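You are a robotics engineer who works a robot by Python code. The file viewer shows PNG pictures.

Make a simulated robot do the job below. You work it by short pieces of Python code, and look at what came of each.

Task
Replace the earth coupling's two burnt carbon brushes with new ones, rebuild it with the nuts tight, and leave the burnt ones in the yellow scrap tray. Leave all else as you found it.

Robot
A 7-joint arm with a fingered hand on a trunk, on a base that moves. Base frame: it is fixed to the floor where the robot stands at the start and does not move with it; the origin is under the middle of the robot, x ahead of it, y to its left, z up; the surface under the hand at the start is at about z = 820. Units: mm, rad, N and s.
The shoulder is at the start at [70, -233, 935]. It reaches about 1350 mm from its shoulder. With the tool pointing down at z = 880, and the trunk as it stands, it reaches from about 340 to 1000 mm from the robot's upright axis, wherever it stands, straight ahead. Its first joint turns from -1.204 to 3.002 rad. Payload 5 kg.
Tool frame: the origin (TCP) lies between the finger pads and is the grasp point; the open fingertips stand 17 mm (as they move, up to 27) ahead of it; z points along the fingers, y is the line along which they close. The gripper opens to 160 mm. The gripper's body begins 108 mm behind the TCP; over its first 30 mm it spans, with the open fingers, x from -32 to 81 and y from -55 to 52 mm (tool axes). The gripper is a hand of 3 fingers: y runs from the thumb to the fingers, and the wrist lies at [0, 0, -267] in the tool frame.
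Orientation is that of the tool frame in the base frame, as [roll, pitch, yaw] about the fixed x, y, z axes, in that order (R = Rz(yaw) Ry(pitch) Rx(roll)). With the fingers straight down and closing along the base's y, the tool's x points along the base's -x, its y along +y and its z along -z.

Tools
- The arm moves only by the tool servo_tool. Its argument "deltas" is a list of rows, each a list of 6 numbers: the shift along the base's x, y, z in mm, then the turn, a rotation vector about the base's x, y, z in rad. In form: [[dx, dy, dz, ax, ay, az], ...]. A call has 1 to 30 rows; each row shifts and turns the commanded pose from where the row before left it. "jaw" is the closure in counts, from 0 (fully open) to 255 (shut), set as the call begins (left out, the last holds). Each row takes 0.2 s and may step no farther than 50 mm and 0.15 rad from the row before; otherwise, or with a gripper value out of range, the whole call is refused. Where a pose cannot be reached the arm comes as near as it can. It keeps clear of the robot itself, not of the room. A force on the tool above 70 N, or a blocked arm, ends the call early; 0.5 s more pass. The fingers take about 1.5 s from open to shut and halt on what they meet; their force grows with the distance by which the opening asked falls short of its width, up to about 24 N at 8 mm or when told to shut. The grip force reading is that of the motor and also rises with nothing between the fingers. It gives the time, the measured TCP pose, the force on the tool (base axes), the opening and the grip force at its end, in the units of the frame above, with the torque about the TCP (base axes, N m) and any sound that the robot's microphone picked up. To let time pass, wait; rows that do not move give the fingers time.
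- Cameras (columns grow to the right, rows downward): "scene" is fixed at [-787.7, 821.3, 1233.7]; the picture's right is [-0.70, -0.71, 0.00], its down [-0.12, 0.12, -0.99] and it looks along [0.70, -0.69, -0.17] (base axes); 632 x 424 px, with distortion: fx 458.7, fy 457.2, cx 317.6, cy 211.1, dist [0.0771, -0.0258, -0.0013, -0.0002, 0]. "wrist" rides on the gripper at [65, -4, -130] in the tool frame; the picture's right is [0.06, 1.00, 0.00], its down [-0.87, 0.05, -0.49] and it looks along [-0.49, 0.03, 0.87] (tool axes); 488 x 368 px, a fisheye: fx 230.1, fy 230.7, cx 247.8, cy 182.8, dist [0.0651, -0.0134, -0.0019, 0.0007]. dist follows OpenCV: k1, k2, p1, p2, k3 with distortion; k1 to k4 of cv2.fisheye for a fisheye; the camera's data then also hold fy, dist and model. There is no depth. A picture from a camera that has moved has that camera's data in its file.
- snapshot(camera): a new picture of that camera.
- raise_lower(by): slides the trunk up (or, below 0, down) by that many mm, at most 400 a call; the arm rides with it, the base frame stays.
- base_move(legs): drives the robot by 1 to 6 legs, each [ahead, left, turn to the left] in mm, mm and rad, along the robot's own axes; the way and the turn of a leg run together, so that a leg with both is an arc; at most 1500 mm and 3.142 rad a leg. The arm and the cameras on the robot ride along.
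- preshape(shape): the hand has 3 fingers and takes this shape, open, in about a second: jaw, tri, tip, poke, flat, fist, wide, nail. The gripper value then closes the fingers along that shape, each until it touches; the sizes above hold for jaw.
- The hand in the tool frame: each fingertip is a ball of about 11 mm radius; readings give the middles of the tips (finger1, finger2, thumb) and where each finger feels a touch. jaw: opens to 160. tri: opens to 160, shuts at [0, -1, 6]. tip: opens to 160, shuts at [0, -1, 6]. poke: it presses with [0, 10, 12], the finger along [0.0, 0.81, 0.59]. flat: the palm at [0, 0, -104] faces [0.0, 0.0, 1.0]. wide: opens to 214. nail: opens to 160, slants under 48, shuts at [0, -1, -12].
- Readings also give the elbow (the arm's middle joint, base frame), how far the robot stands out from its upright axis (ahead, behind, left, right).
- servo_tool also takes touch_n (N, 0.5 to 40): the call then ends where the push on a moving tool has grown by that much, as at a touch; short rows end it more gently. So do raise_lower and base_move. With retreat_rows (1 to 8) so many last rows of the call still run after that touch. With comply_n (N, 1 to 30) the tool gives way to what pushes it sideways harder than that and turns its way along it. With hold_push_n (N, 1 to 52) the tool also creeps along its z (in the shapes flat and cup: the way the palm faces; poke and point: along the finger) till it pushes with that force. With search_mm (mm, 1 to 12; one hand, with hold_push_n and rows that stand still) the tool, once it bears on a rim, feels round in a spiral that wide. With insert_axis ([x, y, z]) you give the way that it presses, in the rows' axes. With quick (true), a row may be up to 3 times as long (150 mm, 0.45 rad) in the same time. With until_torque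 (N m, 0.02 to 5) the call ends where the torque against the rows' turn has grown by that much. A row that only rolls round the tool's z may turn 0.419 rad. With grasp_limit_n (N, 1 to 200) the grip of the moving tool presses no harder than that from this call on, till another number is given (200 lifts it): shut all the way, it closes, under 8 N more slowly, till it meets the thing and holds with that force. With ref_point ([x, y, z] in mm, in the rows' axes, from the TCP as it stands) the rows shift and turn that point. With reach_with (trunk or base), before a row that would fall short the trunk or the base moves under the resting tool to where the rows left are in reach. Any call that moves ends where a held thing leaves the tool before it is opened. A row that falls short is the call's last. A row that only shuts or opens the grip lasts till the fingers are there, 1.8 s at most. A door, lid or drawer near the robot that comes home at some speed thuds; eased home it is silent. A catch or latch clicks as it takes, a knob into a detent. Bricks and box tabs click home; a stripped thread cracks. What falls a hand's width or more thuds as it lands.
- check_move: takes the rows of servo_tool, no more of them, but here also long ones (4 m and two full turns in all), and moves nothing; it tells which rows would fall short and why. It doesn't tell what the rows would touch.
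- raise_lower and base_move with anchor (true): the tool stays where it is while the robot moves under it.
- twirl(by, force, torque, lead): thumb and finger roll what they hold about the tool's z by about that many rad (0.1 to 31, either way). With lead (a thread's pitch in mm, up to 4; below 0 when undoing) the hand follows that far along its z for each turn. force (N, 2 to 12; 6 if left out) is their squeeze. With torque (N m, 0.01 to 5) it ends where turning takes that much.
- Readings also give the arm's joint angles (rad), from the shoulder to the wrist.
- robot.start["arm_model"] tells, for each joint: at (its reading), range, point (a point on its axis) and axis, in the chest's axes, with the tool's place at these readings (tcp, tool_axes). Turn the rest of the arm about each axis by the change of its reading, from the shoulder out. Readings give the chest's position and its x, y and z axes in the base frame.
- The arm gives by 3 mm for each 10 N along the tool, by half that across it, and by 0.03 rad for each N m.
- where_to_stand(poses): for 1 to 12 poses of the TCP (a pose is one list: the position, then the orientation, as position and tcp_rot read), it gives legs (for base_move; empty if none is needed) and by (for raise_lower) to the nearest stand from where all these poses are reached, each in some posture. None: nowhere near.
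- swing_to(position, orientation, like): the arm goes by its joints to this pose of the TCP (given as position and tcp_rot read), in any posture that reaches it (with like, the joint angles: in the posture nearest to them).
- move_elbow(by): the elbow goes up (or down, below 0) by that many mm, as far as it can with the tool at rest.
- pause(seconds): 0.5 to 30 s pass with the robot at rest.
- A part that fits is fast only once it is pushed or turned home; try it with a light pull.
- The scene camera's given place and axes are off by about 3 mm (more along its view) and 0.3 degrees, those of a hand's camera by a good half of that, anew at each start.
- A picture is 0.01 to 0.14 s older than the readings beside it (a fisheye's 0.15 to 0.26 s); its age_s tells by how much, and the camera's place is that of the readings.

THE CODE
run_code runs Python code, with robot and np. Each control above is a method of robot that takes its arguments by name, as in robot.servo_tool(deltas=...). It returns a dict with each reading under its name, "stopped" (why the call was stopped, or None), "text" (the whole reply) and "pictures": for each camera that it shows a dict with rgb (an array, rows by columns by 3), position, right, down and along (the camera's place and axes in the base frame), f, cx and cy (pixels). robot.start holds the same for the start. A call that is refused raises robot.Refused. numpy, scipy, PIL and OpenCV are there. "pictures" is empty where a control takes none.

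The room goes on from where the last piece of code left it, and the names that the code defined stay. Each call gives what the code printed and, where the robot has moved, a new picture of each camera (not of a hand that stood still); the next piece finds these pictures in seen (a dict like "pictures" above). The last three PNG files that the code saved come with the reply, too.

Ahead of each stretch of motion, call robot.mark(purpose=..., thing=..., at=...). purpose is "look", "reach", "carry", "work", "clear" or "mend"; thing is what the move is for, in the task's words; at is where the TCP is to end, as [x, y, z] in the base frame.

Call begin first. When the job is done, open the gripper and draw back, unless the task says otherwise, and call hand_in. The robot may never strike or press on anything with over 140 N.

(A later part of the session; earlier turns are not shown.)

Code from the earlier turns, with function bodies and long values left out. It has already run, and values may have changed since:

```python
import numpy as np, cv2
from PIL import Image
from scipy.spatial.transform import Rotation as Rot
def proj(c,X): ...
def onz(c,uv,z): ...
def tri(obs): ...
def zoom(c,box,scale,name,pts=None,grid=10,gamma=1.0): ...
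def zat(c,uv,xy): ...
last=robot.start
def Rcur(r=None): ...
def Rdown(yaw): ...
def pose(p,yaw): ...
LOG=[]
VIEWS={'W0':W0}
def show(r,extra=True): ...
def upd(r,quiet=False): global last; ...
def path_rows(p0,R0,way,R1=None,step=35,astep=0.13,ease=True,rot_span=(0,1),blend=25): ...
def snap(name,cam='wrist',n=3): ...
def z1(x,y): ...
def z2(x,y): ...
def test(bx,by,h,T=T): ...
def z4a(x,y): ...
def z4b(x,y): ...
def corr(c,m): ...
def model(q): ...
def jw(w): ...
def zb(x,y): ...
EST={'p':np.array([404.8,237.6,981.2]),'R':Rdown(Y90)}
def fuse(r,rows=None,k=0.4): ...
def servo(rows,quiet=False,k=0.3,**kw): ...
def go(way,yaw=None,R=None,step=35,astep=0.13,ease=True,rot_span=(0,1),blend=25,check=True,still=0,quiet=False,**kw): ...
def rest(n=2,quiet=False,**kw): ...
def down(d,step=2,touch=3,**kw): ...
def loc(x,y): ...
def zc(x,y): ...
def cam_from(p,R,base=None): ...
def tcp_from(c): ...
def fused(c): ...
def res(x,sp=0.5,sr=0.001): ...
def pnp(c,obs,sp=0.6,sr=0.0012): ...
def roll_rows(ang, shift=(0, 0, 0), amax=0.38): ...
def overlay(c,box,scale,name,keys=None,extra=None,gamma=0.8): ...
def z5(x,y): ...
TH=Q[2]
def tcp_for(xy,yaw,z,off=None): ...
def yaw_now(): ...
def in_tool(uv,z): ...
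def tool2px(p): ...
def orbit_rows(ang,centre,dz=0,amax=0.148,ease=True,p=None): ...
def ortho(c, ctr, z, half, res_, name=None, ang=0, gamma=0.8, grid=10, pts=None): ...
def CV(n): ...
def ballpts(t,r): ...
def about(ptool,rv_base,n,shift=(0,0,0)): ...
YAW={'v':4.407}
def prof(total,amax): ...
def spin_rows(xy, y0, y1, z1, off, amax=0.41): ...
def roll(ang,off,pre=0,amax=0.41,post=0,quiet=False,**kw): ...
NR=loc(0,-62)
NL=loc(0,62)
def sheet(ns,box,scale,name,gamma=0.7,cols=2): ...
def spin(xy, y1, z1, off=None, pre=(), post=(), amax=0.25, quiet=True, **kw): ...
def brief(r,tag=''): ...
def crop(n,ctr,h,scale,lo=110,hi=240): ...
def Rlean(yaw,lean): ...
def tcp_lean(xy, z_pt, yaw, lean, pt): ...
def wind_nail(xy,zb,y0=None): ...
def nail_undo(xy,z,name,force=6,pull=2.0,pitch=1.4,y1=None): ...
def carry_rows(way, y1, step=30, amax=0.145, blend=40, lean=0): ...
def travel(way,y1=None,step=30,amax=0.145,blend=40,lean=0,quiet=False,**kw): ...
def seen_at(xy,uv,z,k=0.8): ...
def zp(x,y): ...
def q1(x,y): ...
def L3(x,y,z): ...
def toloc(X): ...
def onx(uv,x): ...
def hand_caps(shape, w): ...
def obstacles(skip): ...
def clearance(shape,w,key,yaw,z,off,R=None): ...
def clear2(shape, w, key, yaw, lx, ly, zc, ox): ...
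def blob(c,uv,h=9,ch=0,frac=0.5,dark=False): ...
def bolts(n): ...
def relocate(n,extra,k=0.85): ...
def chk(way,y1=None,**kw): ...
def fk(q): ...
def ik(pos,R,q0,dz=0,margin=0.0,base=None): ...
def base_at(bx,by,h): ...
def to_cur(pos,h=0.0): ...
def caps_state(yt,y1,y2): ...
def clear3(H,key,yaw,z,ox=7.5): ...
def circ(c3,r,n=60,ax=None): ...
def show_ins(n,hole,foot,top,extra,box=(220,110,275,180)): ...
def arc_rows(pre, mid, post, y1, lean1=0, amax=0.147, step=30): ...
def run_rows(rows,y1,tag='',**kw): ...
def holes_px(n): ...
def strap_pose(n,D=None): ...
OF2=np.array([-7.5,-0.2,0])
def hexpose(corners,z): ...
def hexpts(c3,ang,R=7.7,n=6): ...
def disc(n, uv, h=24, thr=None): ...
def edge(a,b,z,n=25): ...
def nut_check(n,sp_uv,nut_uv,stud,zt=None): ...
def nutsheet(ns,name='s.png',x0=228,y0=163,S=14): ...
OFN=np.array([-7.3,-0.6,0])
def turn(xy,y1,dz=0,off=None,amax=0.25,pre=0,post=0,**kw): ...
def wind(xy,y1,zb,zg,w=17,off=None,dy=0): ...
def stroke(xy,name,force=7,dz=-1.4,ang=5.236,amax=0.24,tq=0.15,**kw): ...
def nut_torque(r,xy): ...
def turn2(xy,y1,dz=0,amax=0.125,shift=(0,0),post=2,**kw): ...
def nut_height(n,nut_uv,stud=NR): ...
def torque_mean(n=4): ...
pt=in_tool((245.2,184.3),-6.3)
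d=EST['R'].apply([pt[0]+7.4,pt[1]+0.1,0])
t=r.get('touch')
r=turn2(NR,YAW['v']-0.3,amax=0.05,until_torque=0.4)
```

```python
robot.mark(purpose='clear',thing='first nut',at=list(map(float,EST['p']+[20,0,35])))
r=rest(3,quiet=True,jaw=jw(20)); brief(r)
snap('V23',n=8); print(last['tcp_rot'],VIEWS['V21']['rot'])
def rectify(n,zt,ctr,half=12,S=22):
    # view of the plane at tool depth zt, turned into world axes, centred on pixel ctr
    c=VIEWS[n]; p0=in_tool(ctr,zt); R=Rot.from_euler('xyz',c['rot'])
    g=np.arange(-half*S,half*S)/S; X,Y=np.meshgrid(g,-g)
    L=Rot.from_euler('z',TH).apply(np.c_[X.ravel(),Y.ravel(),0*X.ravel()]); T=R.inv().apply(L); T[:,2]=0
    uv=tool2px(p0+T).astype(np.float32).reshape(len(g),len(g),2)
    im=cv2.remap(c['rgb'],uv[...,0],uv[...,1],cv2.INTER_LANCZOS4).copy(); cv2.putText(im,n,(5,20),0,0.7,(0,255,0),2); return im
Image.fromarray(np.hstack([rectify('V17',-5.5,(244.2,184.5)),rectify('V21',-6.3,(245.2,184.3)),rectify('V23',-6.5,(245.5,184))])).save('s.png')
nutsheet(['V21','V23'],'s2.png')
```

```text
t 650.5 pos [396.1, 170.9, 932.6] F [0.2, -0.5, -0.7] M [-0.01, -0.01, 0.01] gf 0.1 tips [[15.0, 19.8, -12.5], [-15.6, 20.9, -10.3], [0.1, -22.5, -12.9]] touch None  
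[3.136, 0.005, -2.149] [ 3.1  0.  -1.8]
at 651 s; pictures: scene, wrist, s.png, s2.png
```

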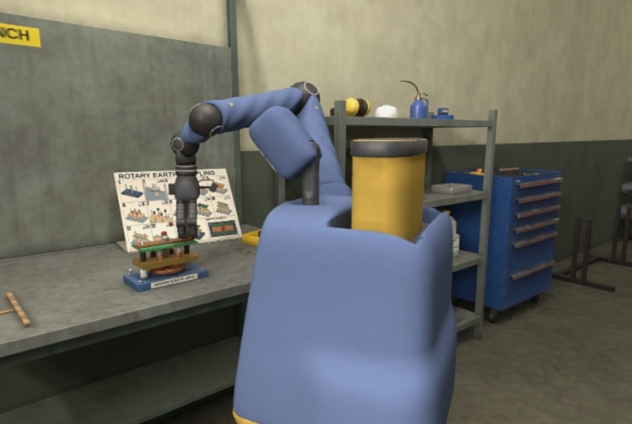

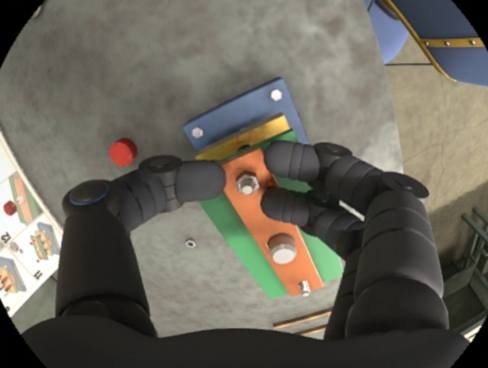

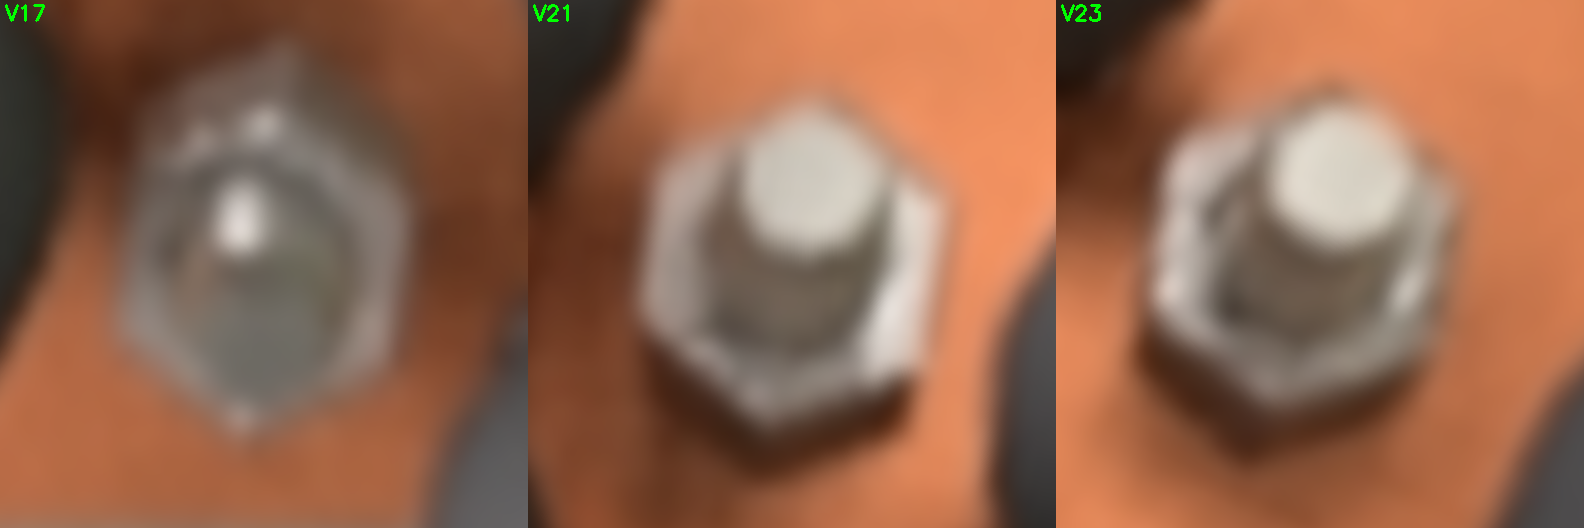

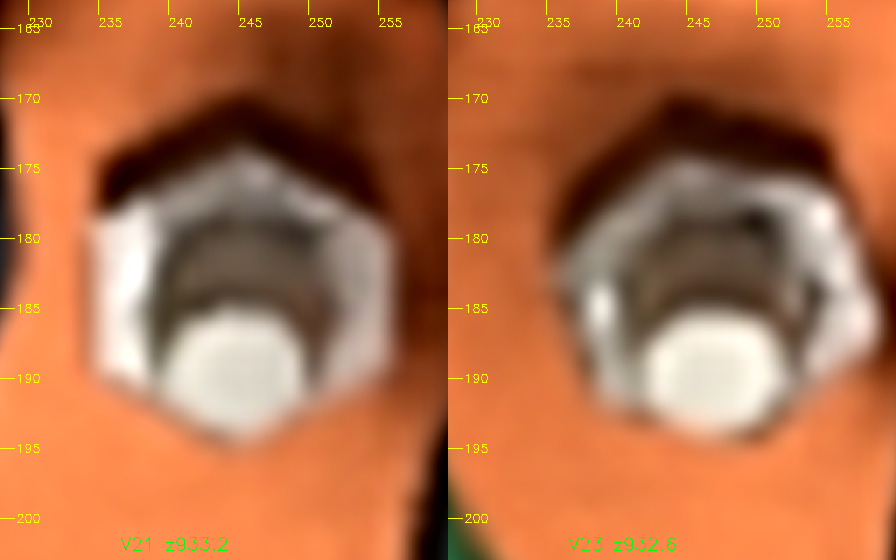

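```python
def proud(n,nut_uv,stud_uv,ztcp):
    zt=ztcp-939.4; p=in_tool(nut_uv,zt)
    hs=np.arange(0,12,0.05); e=[abs(tool2px(p-[0,0,h])[0][1]-stud_uv[1]) for h in hs]
    return round(hs[int(np.argmin(e))],2)
print([ (n,np.round(VIEWS[n]['tcp'],1).tolist()) for n in ('C1','C2','C3','C4','G0','G1')])
ims=[]
for n,(x0,y0) in (('C1',(228,150)),('C2',(228,155)),('G0',(228,132)),('G1',(228,142)),('V21',(228,163)),('V23',(228,163))):
    nutsheet([n],'/tmp/t.bmp',x0,y0,S=16); ims.append(np.array(Image.open('/tmp/t.bmp')))
Image.fromarray(np.vstack([np.hstack(ims[:3]),np.hstack(ims[3:])])).save('s.png')
```

```text
[('C1', [399.6, 176.9, 960.5]), ('C2', [398.0, 179.2, 929.6]), ('C3', [392.6, 181.2, 934.8]), ('C4', [392.2, 181.4, 934.4]), ('G0', [415.5, 300.9, 952.6]), ('G1', [414.9, 302.3, 934.1])]
at 651 s; pictures: s.png
```

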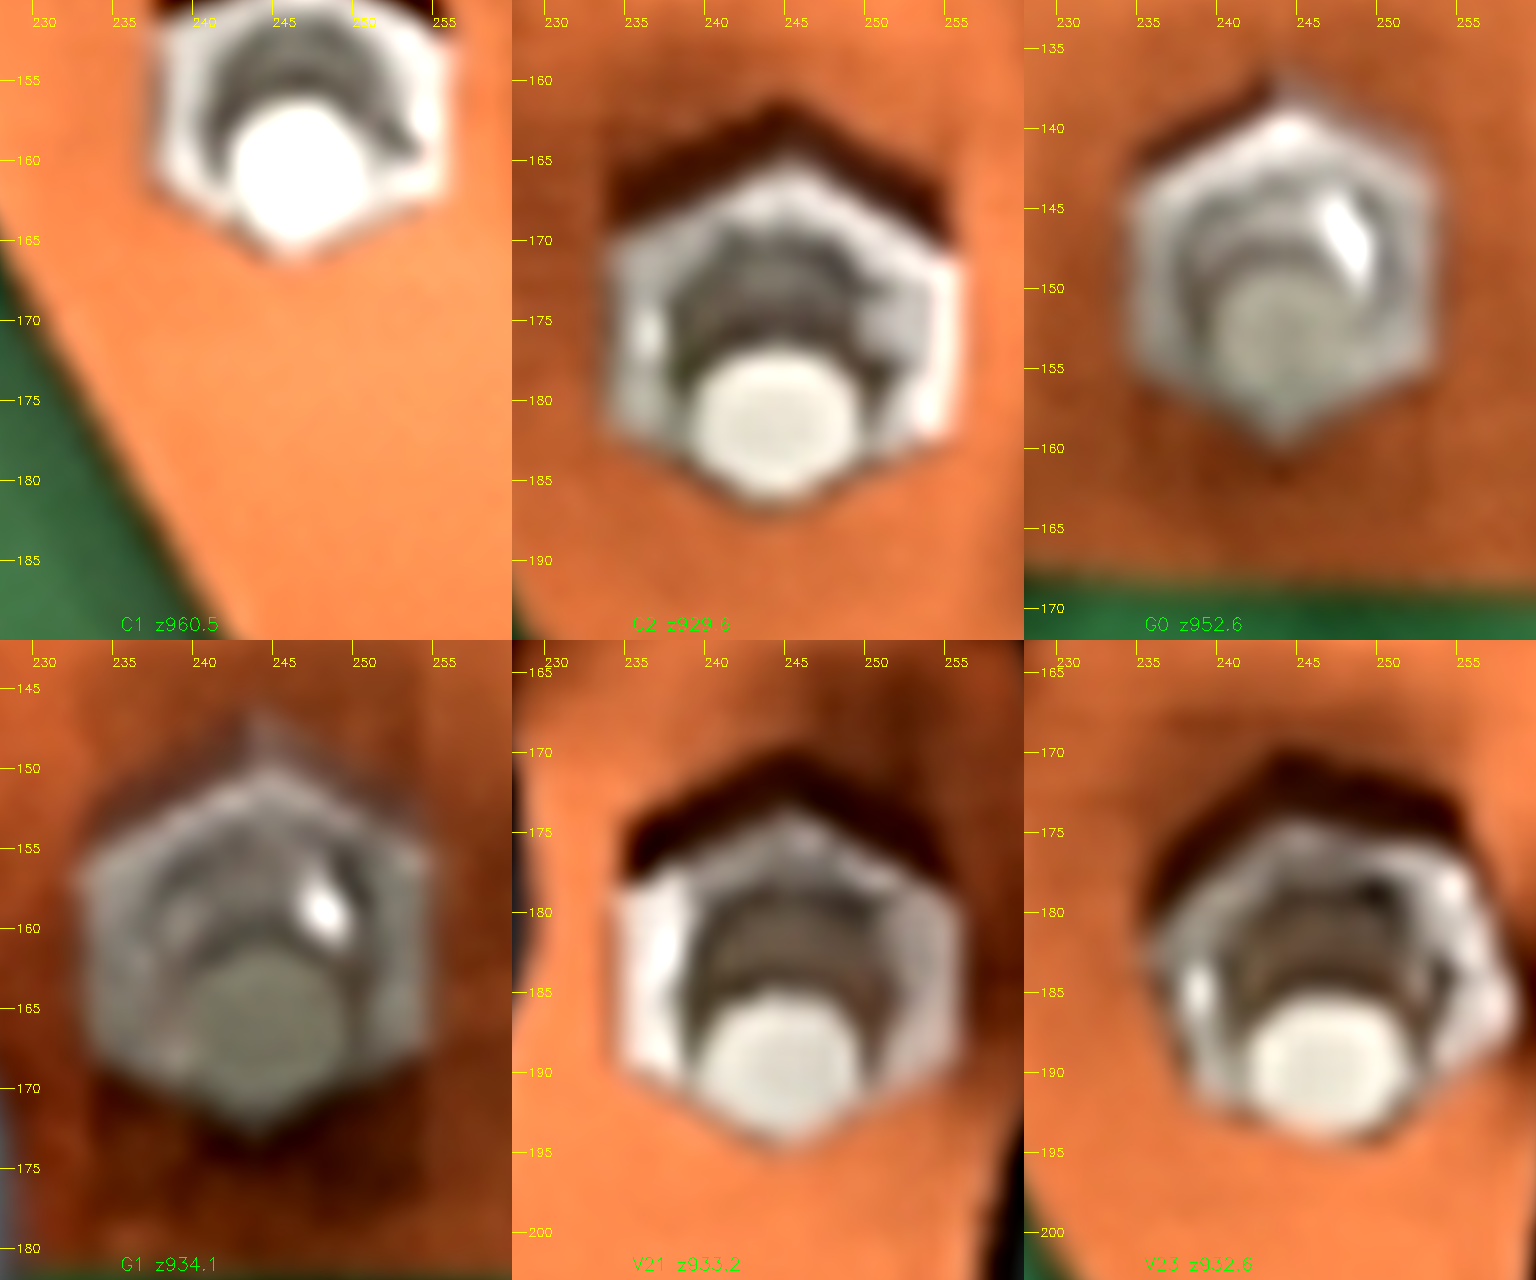

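```python
print('C2',proud('C2',(244.7,176.2),(244.4,181.7),929.6),'G1',proud('G1',(243.9,162.0),(244.0,166.5),933.5),'G0',proud('G0',(244.0,149.4),(244.0,153.3),952.6))
print('V21',proud('V21',(245.2,184.2),(244.8,189.7),933.2),'V23',proud('V23',(246.9,184.1),(246.6,189.8),932.6))
cc=CV('V23'); print(onz(cc,[(190,243.5)],826.6), onz(CV('V1'),[(214.6,51.6)],826.6))
c=VIEWS['V1']; zoom(c,(195,32,235,72),16,'s.png',gamma=1)
```

```text
C2 6.65 G1 6.2 G0 6.85
V21 6.55 V23 6.75
[[552.  279.6 826.6]] [[550.6 280.6 826.6]]
at 651 s; pictures: s.png
```

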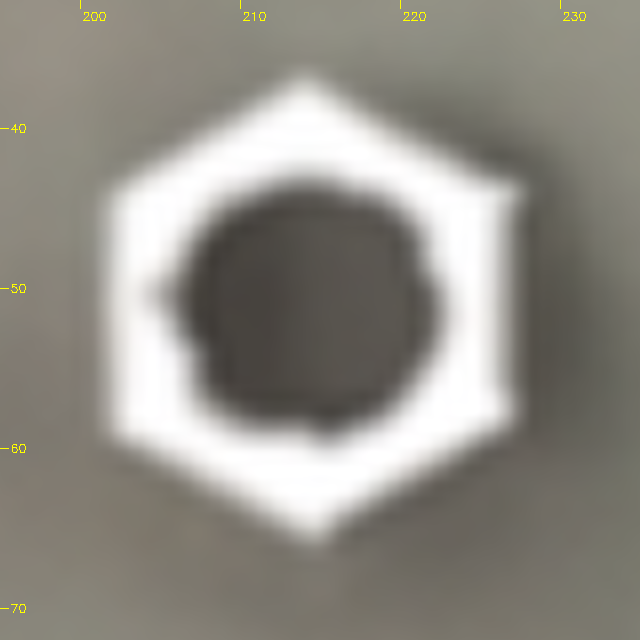

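```python
c3,ang,rad=hexpose([(214.1,36.7),(227.2,43.7),(226.9,57.9),(214.7,65.6),(201.9,58.6),(202.0,44.2)],VIEWS['V1']['tcp'][2]-826.6)
YP2=VIEWS['V1']['rot'][2]+np.pi-ang; print(ang,rad,YP2)
NUT2=np.array([550.8,280.3])
tg=tcp_for(NUT2,YP2,834,OF2); p0=EST['p'].copy()
robot.mark(purpose='reach',thing='second nut',at=list(map(float,tcp_for(NUT2,YP2,819,OF2))))
rows=arc_rows([p0+[0,0,26]],[p0+[20,8,38],[500,250,968],[tg[0],tg[1],935],[tg[0],tg[1],890]],[tg],YP2,step=26)
r=run_rows(rows,YP2)
r=rest(2,quiet=True); brief(r)
c=snap('X0',n=3); zoom(c,(214,150,274,200),16,'s.png',gamma=0.9,pts=tool2px([[-7.5,-0.2,EST['p'][2]-826.6]])); print(EST['p'])
```

```text
-0.044315812173491544 7.523708646469231 4.4229084657632844
 t 656.9 pos [551.8, 288.8, 831.8] F [-0.4, -0.5, -0.1] M [-0.01, 0.01, -0.01] gf 0.1 tips [[15.0, 19.8, -12.5], [-15.6, 20.9, -10.3], [0.1, -22.5, -12.9]] touch None  
 t 657.4 pos [551.8, 288.8, 832.2] F [0.3, 0.6, 0.6] M [0.01, 0.02, -0.02] gf 0.0 tips [[15.0, 19.8, -12.5], [-15.6, 20.9, -10.3], [0.1, -22.5, -12.9]] touch None  
[552.3 288.3 832.8]
at 657 s; pictures: scene, wrist, s.png
```

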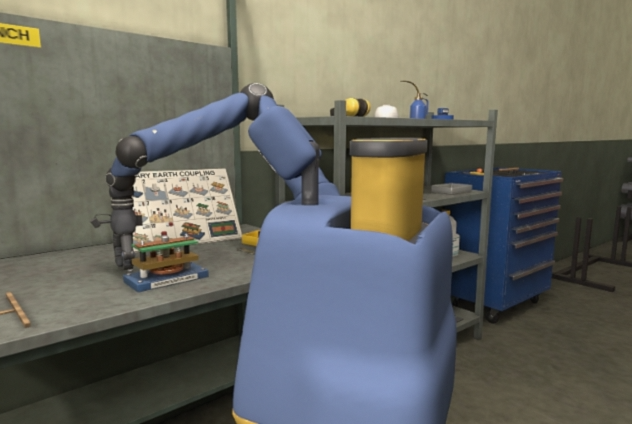

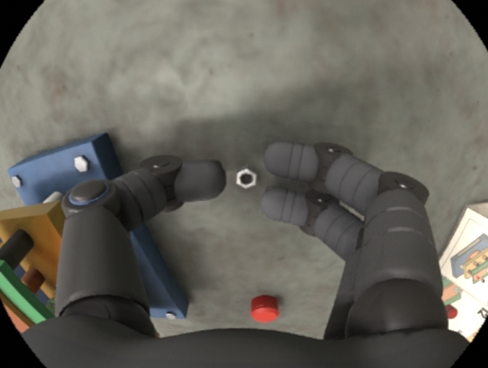

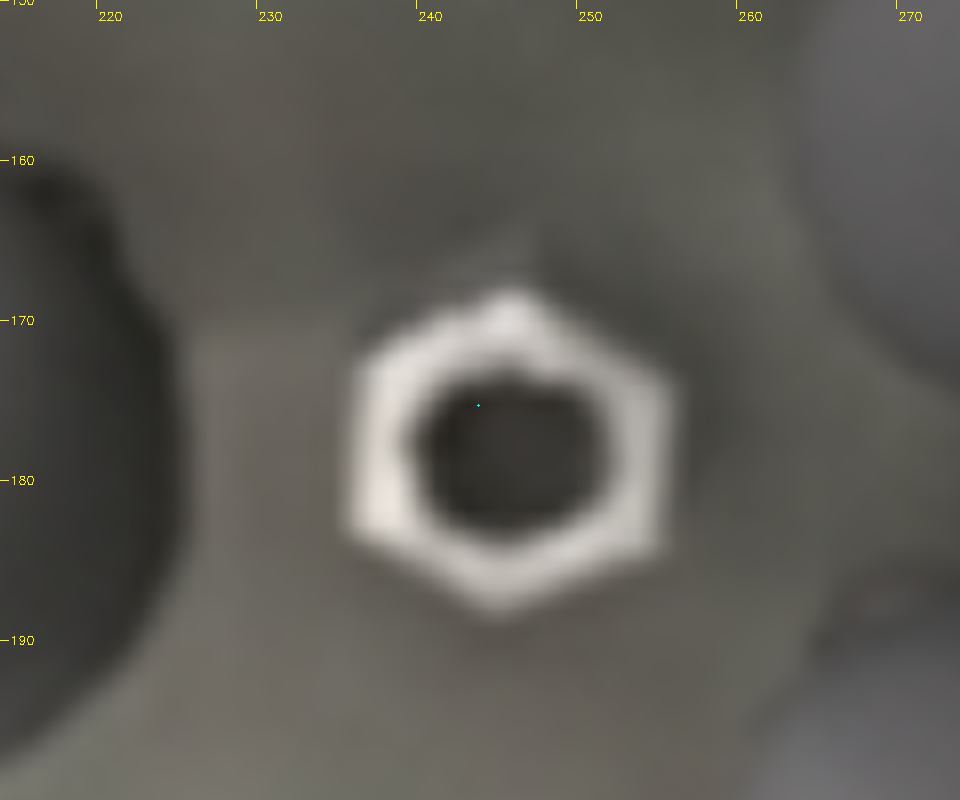

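```python
zt=832.4-826.6
c3,ang,rad=hexpose([(246.2,167.8),(256.1,174.0),(255.2,184.4),(245.0,188.6),(235.6,183.2),(236.4,172.6)],zt); print(c3,ang,rad)
d=EST['R'].apply([c3[0]+7.4,c3[1]+0.1,0]); print(d)
rows=[[d[0]*0.6,d[1]*0.6,-3,0,0,0],[d[0]*0.4,d[1]*0.4,-3.5,0,0,0],[0,0,-2.5,0,0,0]]+[[0,0,-1.3,0,0,0]]*6
r=servo(rows,True,touch_n=2.5); brief(r)
c=snap('X1',n=3); nutsheet(['V1','X1']); print(EST['p'])
```

```text
[-9.7  1.2  5.8] 0.005101034682637579 7.799387310721452
[ 0.6 -2.6 -0. ]
 t 659.8 pos [552.5, 285.1, 818.3] F [0.4, 0.2, 0.7] M [-0.03, -0.01, 0.02] gf 0.0 tips [[15.1, 19.8, -12.4], [-15.8, 19.8, -11.8], [0.1, -22.5, -12.9]] touch [None, [-16.5, 18.5, -1.9], None] stopped in row 9: the force on the tool changed by as much as was asked; the commanded pose now lies on the row's line, as far along as the tool got 
[552.5 285.1 818.3]
at 660 s; pictures: scene, wrist, s.png
```

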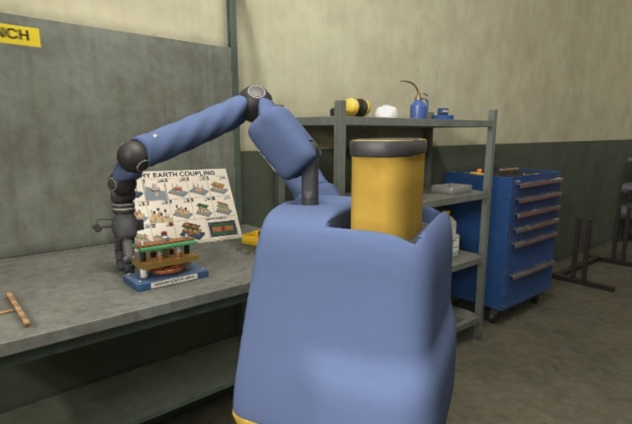

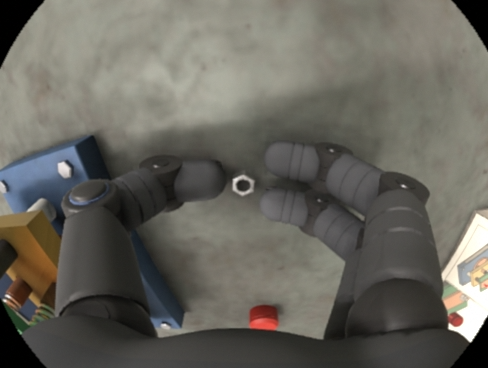

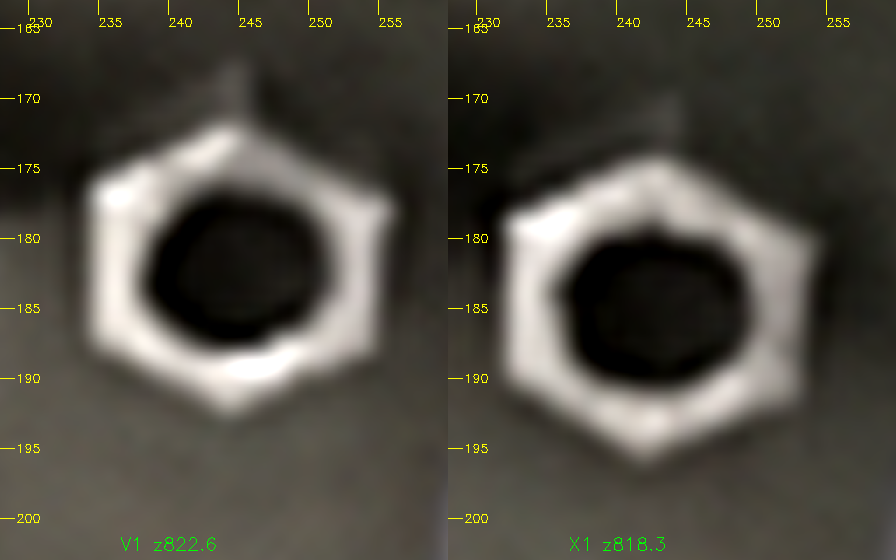

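```python
r=rest(6,quiet=True,jaw=255,grasp_limit_n=6,hold_push_n=2.5); fuse(r); brief(r)
t=r.get('touch'); assert t and t[1] and t[2]
YT2=4.95
robot.mark(purpose='carry',thing='second nut',at=list(map(float,tcp_for(NL,YT2,938.5,OFN))))
r=servo([[0,0,4,0,0,0],[0,0,8,0,0,0],[0,0,8,0,0,0],[0,0,8,0,0,0]],True); brief(r)
snap('X2',n=4); t=r.get('touch'); assert t and t[1] and t[2]
tg=tcp_for(NL,YT2,951,OFN); p0=EST['p'].copy()
r=travel([p0+[-5,0,75],[478,302,968],np.r_[tg[:2]+[8,0],964],tg],YT2,step=22,blend=18)
r=rest(2,quiet=True); brief(r)
c=snap('X3',n=5); nutsheet(['V3','X2','X3'],'s1.png'); zoom(c,(165,70,325,270),5,'s.png',gamma=0.9); print(EST['p']); print([l for l in r['text'].split('\n') if 'allow' in l])
```

```text
t 661.7 pos [552.1, 284.6, 818.7] F [-0.1, 1.5, 3.7] M [-0.03, 0.0, -0.01] gf 5.7 tips [[15.7, 7.2, -13.3], [-15.2, 12.5, -11.6], [0.2, -15.5, -13.6]] touch [None, [-9.7, 8.2, -1.6], [-4.7, -5.5, -4.2]]  
 t 663.0 pos [554.3, 285.2, 845.7] F [-0.2, -0.2, -0.1] M [-0.02, 0.01, 0.01] gf 5.8 tips [[15.7, 7.2, -13.3], [-15.2, 12.5, -11.6], [0.2, -14.1, -12.2]] touch [None, [-9.1, 5.9, -2.3], [-6.2, -6.1, -3.4]]  
travel t 666.2 pos [406.0, 310.2, 951.7] F [0.0, -0.1, 0.1] M [-0.02, 0.0, 0.0] gf 5.7 tips [[15.7, 7.2, -13.3], [-15.2, 12.5, -11.6], [0.1, -14.7, -13.0]] touch [None, [-9.7, 5.9, -1.8], [-5.9, -6.2, -3.7]]  
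 t 666.6 pos [406.2, 310.2, 951.6] F [-0.5, 0.6, 0.0] M [0.04, -0.02, 0.02] gf 5.9 tips [[15.7, 7.2, -13.3], [-15.2, 12.5, -11.6], [0.1, -14.7, -13.0]] touch [None, [-9.0, 5.6, -1.6], [-5.9, -6.2, -2.9]]  
[406.3 309.8 951.4]
["joints allow a turn about the tool's z of: [5.934, -0.175]"]
at 667 s; pictures: scene, wrist, s1.png, s.png
```

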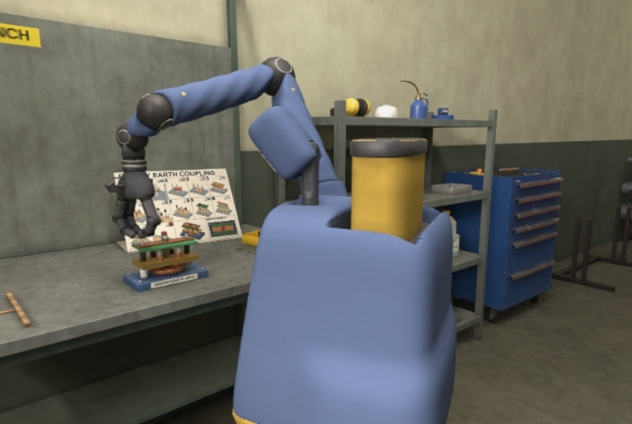

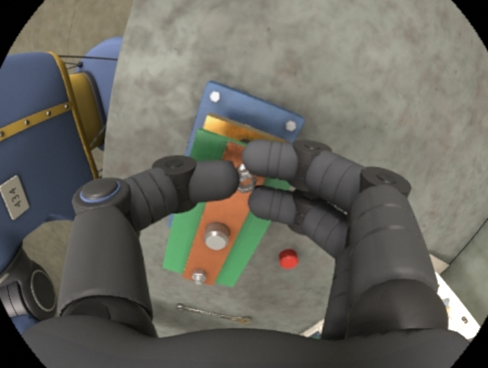

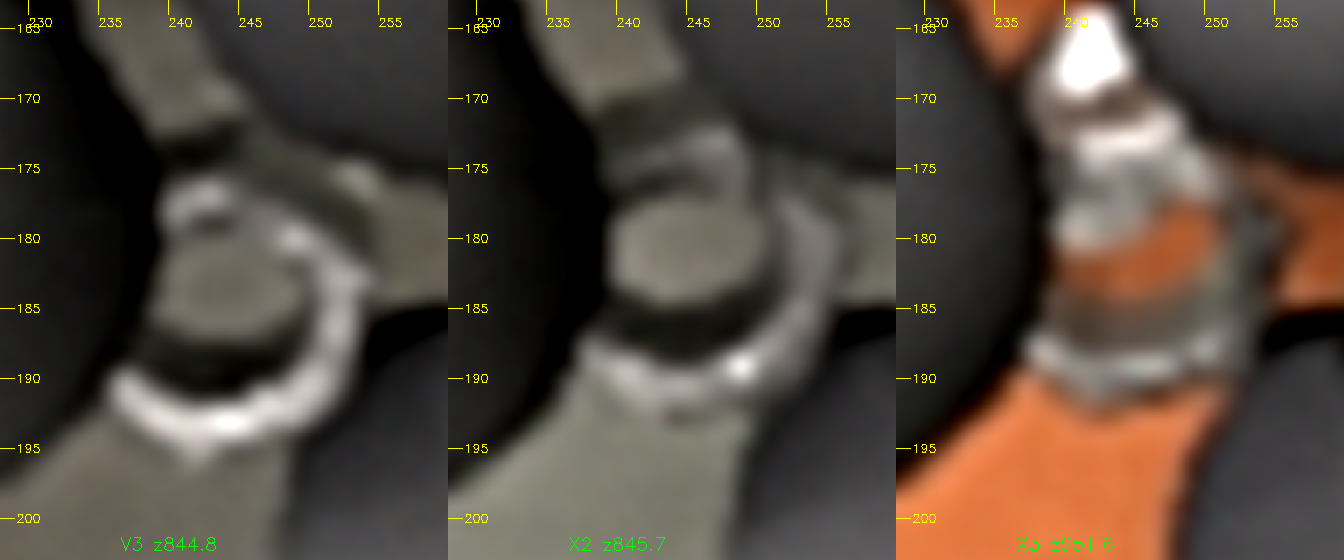

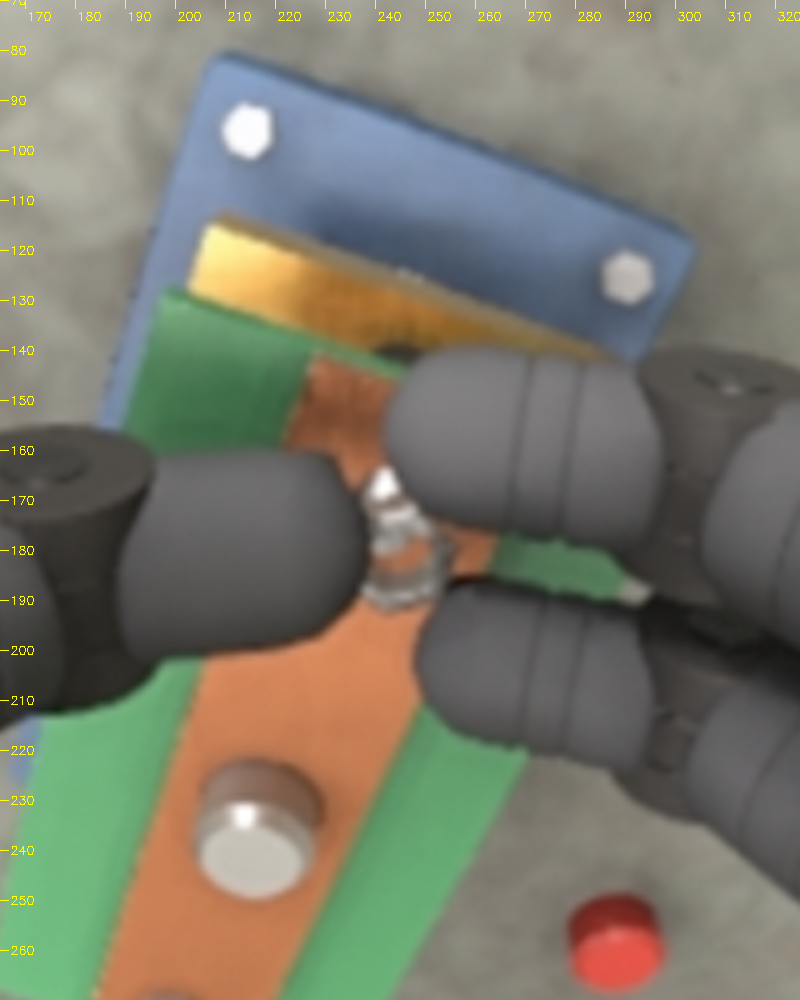

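```python
cc=relocate('X3',[('spindle',(215.7,241.8))],k=1.0)
ZT2=-6.8
nt=in_tool((244.6,182.3),ZT2); nw=EST['p']+EST['R'].apply(nt); print(nt,nw,'err',NL-nw[:2], EST['R'].inv().apply(np.r_[NL-nw[:2],0]))
pts=np.vstack([tool2px(hexpts(nt,0.04)),tool2px(circ(nt,4.3,30)),proj(cc,circ(np.r_[NL,946.5],2.9,14))])
zoom(VIEWS['X3'],(223,160,263,200),18,'nc.png',gamma=0.9,pts=pts)
```

```text
[('bolt_fl', [214.5, 96.0]), ('bolt_bl', [290.6, 125.3])]
pnp rms px 0.17 tcp [406.9 310.2 952.4]
est was [406.3 309.8 951.4] rot err [0.0021, 0.0006, -0.0019]
[-5.5  0.3 -6.8] [408.5 304.9 959.2] err [-0.7 -3. ] [-2.7 -1.4 -0. ]
at 667 s; pictures: nc.png
```

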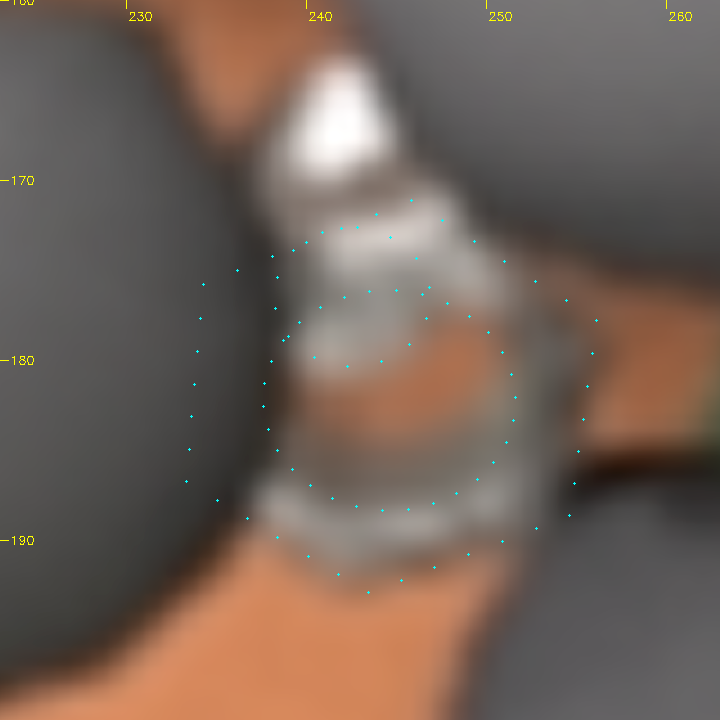

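```python
r=servo([[-0.5,-2.0,-1.5,0,0,0],[-0.25,-1.0,-1.8,0,0,0],[0,0,-1.3,0,0,0],[0]*6,[0]*6],True,touch_n=2.0,k=0); brief(r)
snap('X4',n=6)
uv,rr=disc('X4',(215,243),thr=175); print(uv,rr, disc('X3',(215,242),thr=175))
cc=relocate('X4',[('spindle',tuple(uv))],k=1.0)
nt=in_tool((244.6,182.3),ZT2); nw=EST['p']+EST['R'].apply(nt); print(nt,nw,'err',NL-nw[:2], EST['R'].inv().apply(np.r_[NL-nw[:2],0]))
pts=np.vstack([tool2px(hexpts(nt,0.04)),tool2px(circ(nt,4.3,30)),proj(cc,circ(np.r_[NL,946.5],2.9,14))])
zoom(VIEWS['X4'],(223,160,263,200),18,'nc.png',gamma=0.9,pts=pts)
```

```text
t 667.8 pos [405.0, 306.2, 947.2] F [-0.4, -0.5, -1.0] M [-0.01, -0.01, 0.03] gf 6.0 tips [[15.7, 7.2, -13.3], [-15.2, 12.5, -11.6], [0.1, -14.7, -13.0]] touch [None, [-7.9, 6.6, -2.5], [-6.4, -5.4, -2.5]]  
[214.9 243. ] 26.91587745203609 (array([214.8, 240.5]), np.float64(7.618880791961992))
[('bolt_fl', [215.6, 93.6]), ('bolt_bl', [293.2, 123.4])]
pnp rms px 0.52 tcp [406.6 306.7 947.6]
est was [406.2 307.2 947.8] rot err [0.0018, 0.0017, -0.0021]
[-5.5  0.3 -6.8] [408.3 301.4 954.3] err [-0.5  0.5] [ 0.6 -0.3  0. ]
at 668 s; pictures: scene, wrist, nc.png
```

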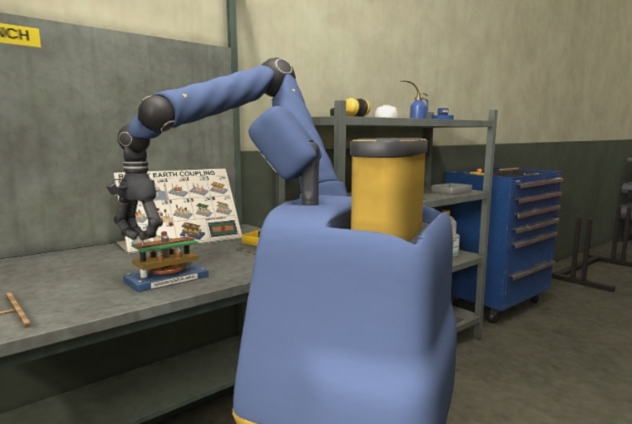

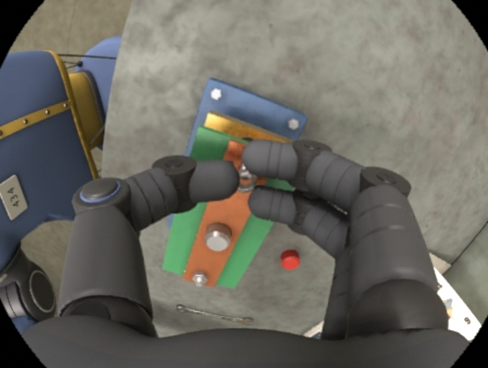

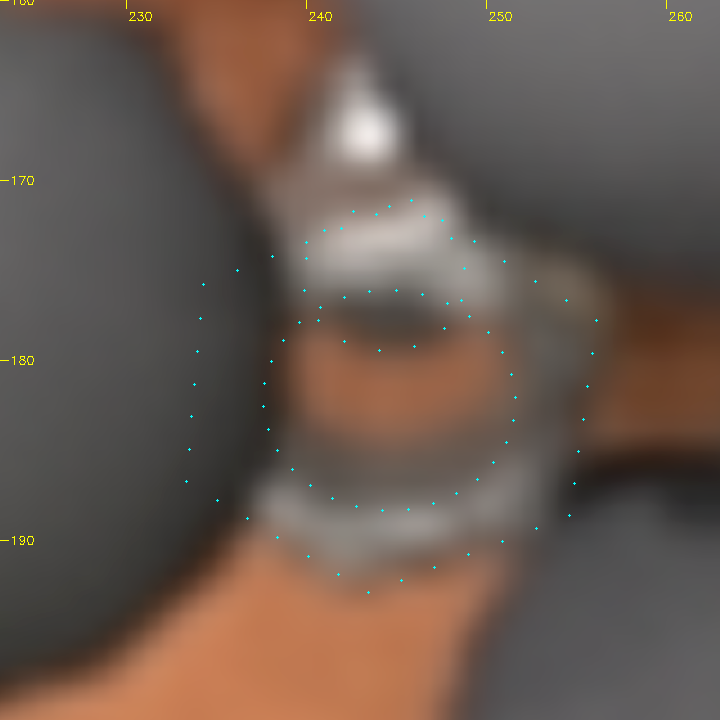

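```python
r=servo([[-0.2,0.2,-1.0,0,0,0]]+[[0,0,-1.1,0,0,0]]*6+[[0]*6]*2,True,touch_n=2.5); brief(r); print(r.get('mean force'))
snap('X5',n=6); nutsheet(['V7','X4','X5']); print(EST['p'])
```

```text
t 669.4 pos [404.9, 306.7, 944.2] F [0.9, 0.9, 0.9] M [0.02, 0.01, 0.01] gf 5.8 tips [[15.7, 7.2, -13.3], [-15.2, 12.5, -11.6], [0.1, -14.7, -13.0]] touch [None, [-8.9, 6.3, -2.3], [-4.6, -6.3, -3.6]] stopped in row 5: the force on the tool changed by as much as was asked; the commanded pose now lies on the row's line, as far along as the tool got 
None
[404.9 306.7 944.2]
at 669 s; pictures: scene, wrist, s.png
```

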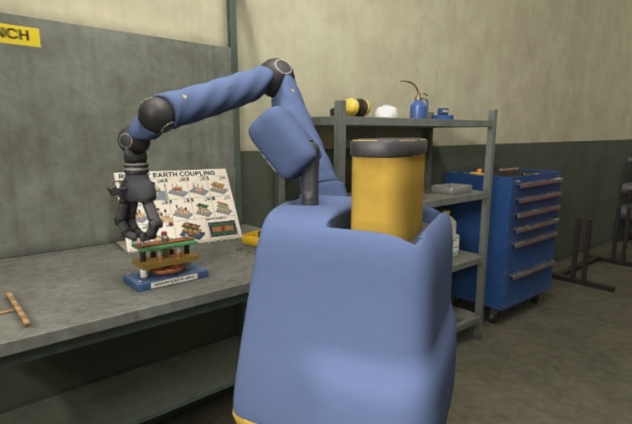

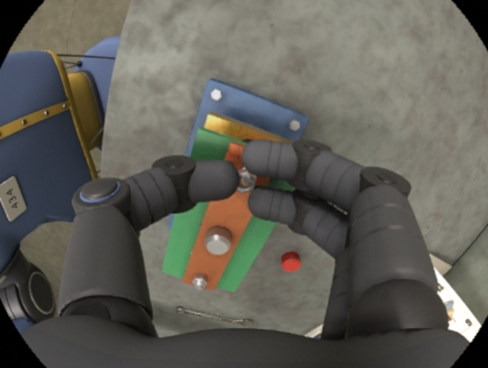

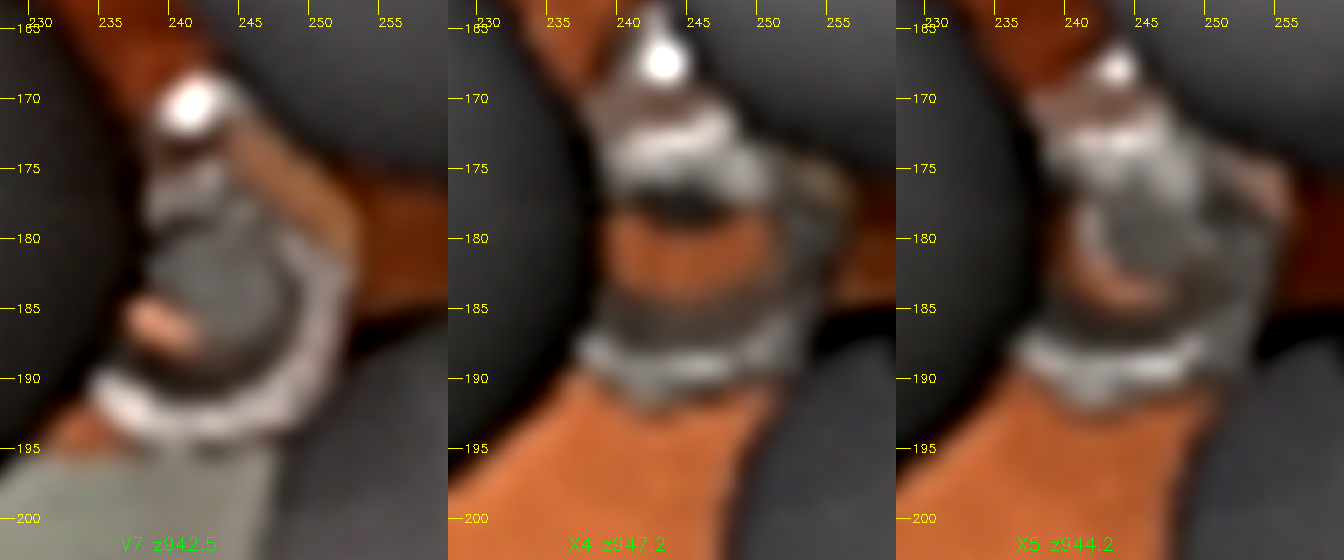

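```python
robot.mark(purpose='work',thing='second nut',at=list(map(float,tcp_for(NL,-0.49,938,OFN))))
r=servo([[0.65,0.3,0,0,0,0]],True)
OFN=np.array([-5.8,0.0,0])
r=turn(NL,YAW['v']-1.047,amax=0.15,pre=3,post=2,hold_push_n=2.5)
snap('X6',n=6); nutsheet(['X5','X6']); print(EST['p'])
```

```text
yaw 3.90 t 672.6 pos [412.1, 305.7, 935.9] F [-0.3, -1.6, 2.7] M [-0.01, 0.05, 0.04] gf 5.8 tips [[15.7, 7.2, -13.3], [-15.2, 12.5, -11.6], [0.1, -14.7, -13.0]] touch [None, [-8.7, 6.2, -2.4], [-5.4, -5.5, -2.9]]  
   mean [-0.29, -2.15, 2.16] None []
[412.1 305.7 935.9]
at 673 s; pictures: scene, wrist, s.png
```

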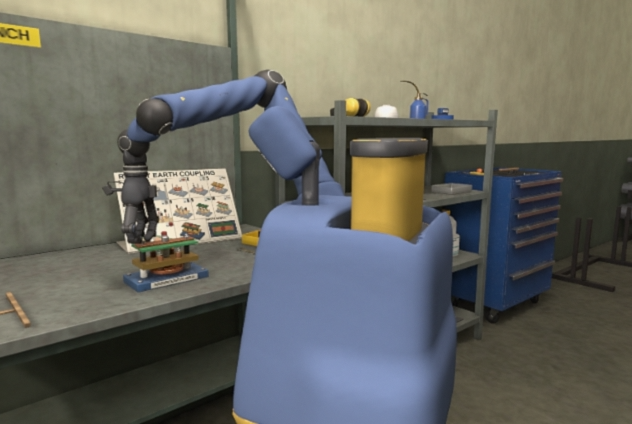

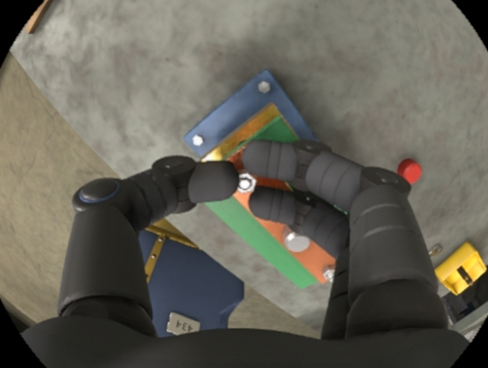

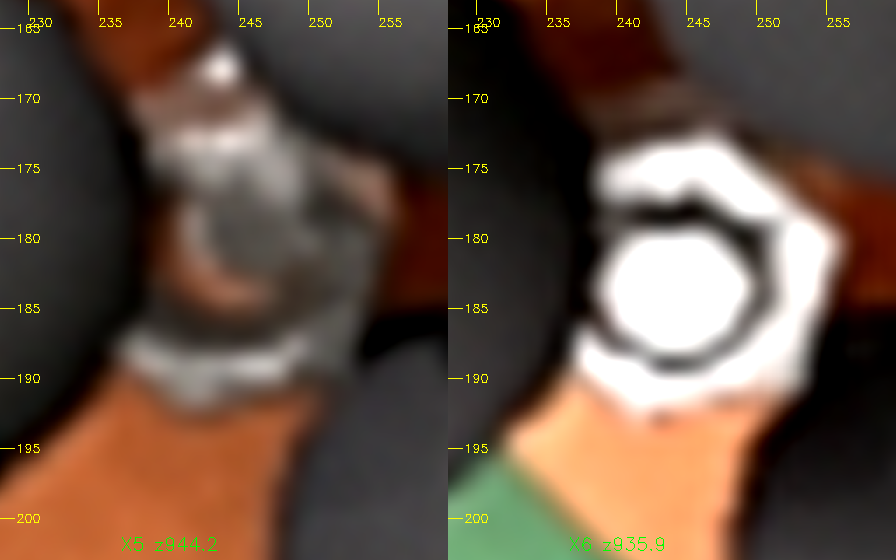

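```python
r=turn(NL,-0.6,amax=0.24,post=2,hold_push_n=2.0,until_torque=0.25)
snap('X7',n=6); nutsheet(['X6','X7']); print(EST['p']); print([l for l in r['text'].split('\n') if 'allow' in l])
zoom(VIEWS['X6'],(420,225,488,305),12,'tray.png',gamma=0.9)
```

```text
yaw -0.60 t 677.6 pos [403.0, 304.8, 935.4] F [1.7, -1.7, 1.3] M [-0.01, 0.03, 0.0] gf 6.6 tips [[15.7, 7.2, -13.3], [-15.2, 12.5, -11.6], [0.1, -14.7, -13.0]] touch [None, [-8.1, 6.2, -2.4], [-4.8, -5.7, -4.0]]  
   mean [2.44, -0.91, 1.32] None []
[403.1 304.9 935.4]
["joints allow a turn about the tool's z of: [0.349, -5.76]"]
at 678 s; pictures: scene, wrist, s.png, tray.png
```

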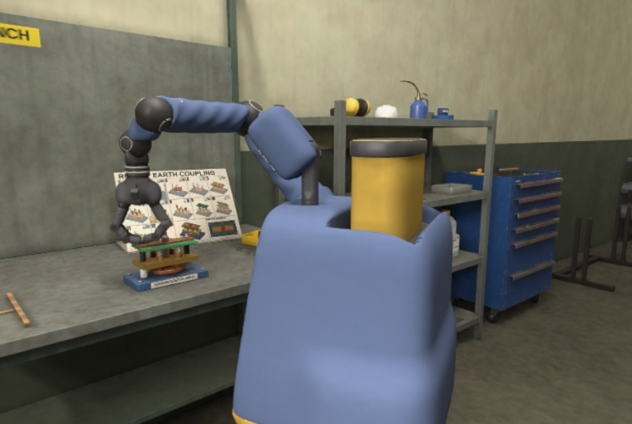

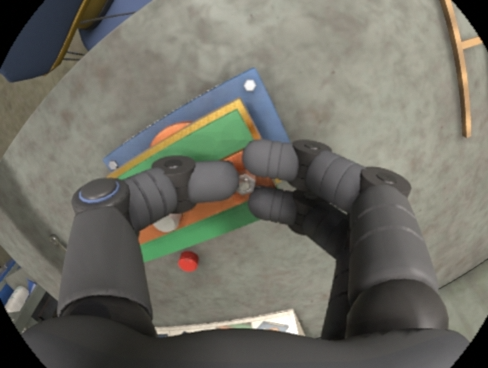

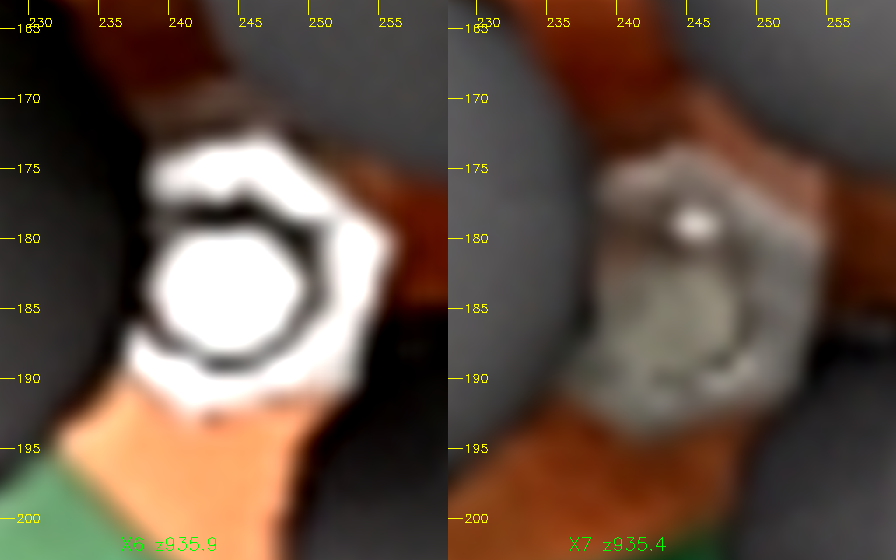

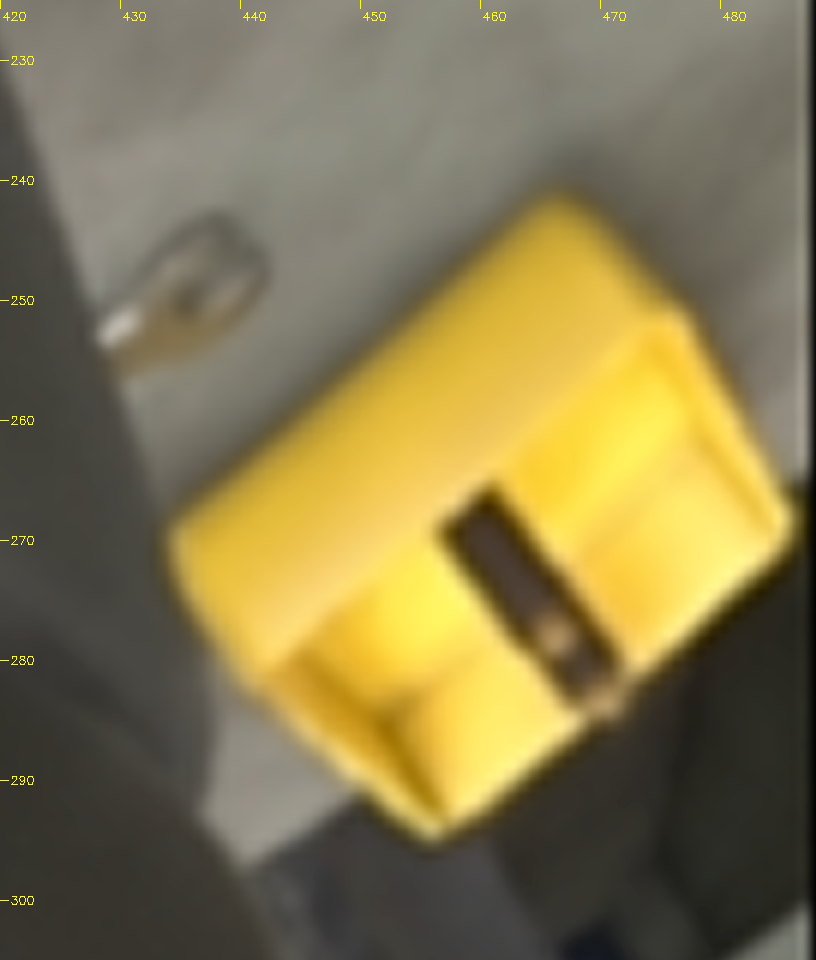

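```python
OFN=np.array([-7.3,-0.3,0])
r=wind(NL,4.6,941.3,937.0,w=16); print(LOG[-2].get('touch'),LOG[-2]['contact_force'])
snap('X8',n=5); nutsheet(['V10','X8']); print(EST['p'])
```

```text
wind t 684.6 pos [409.3, 309.4, 936.2] F [0.4, -0.5, -0.3] M [-0.06, 0.03, 0.03] gf 0.0 tips [[14.7, 18.1, -11.5], [-15.0, 17.8, -10.5], [-0.5, -20.1, -12.7]] touch None  
None [0.3, 0.1, 0.3]
[409.  309.2 936.8]
at 685 s; pictures: scene, wrist, s.png
```

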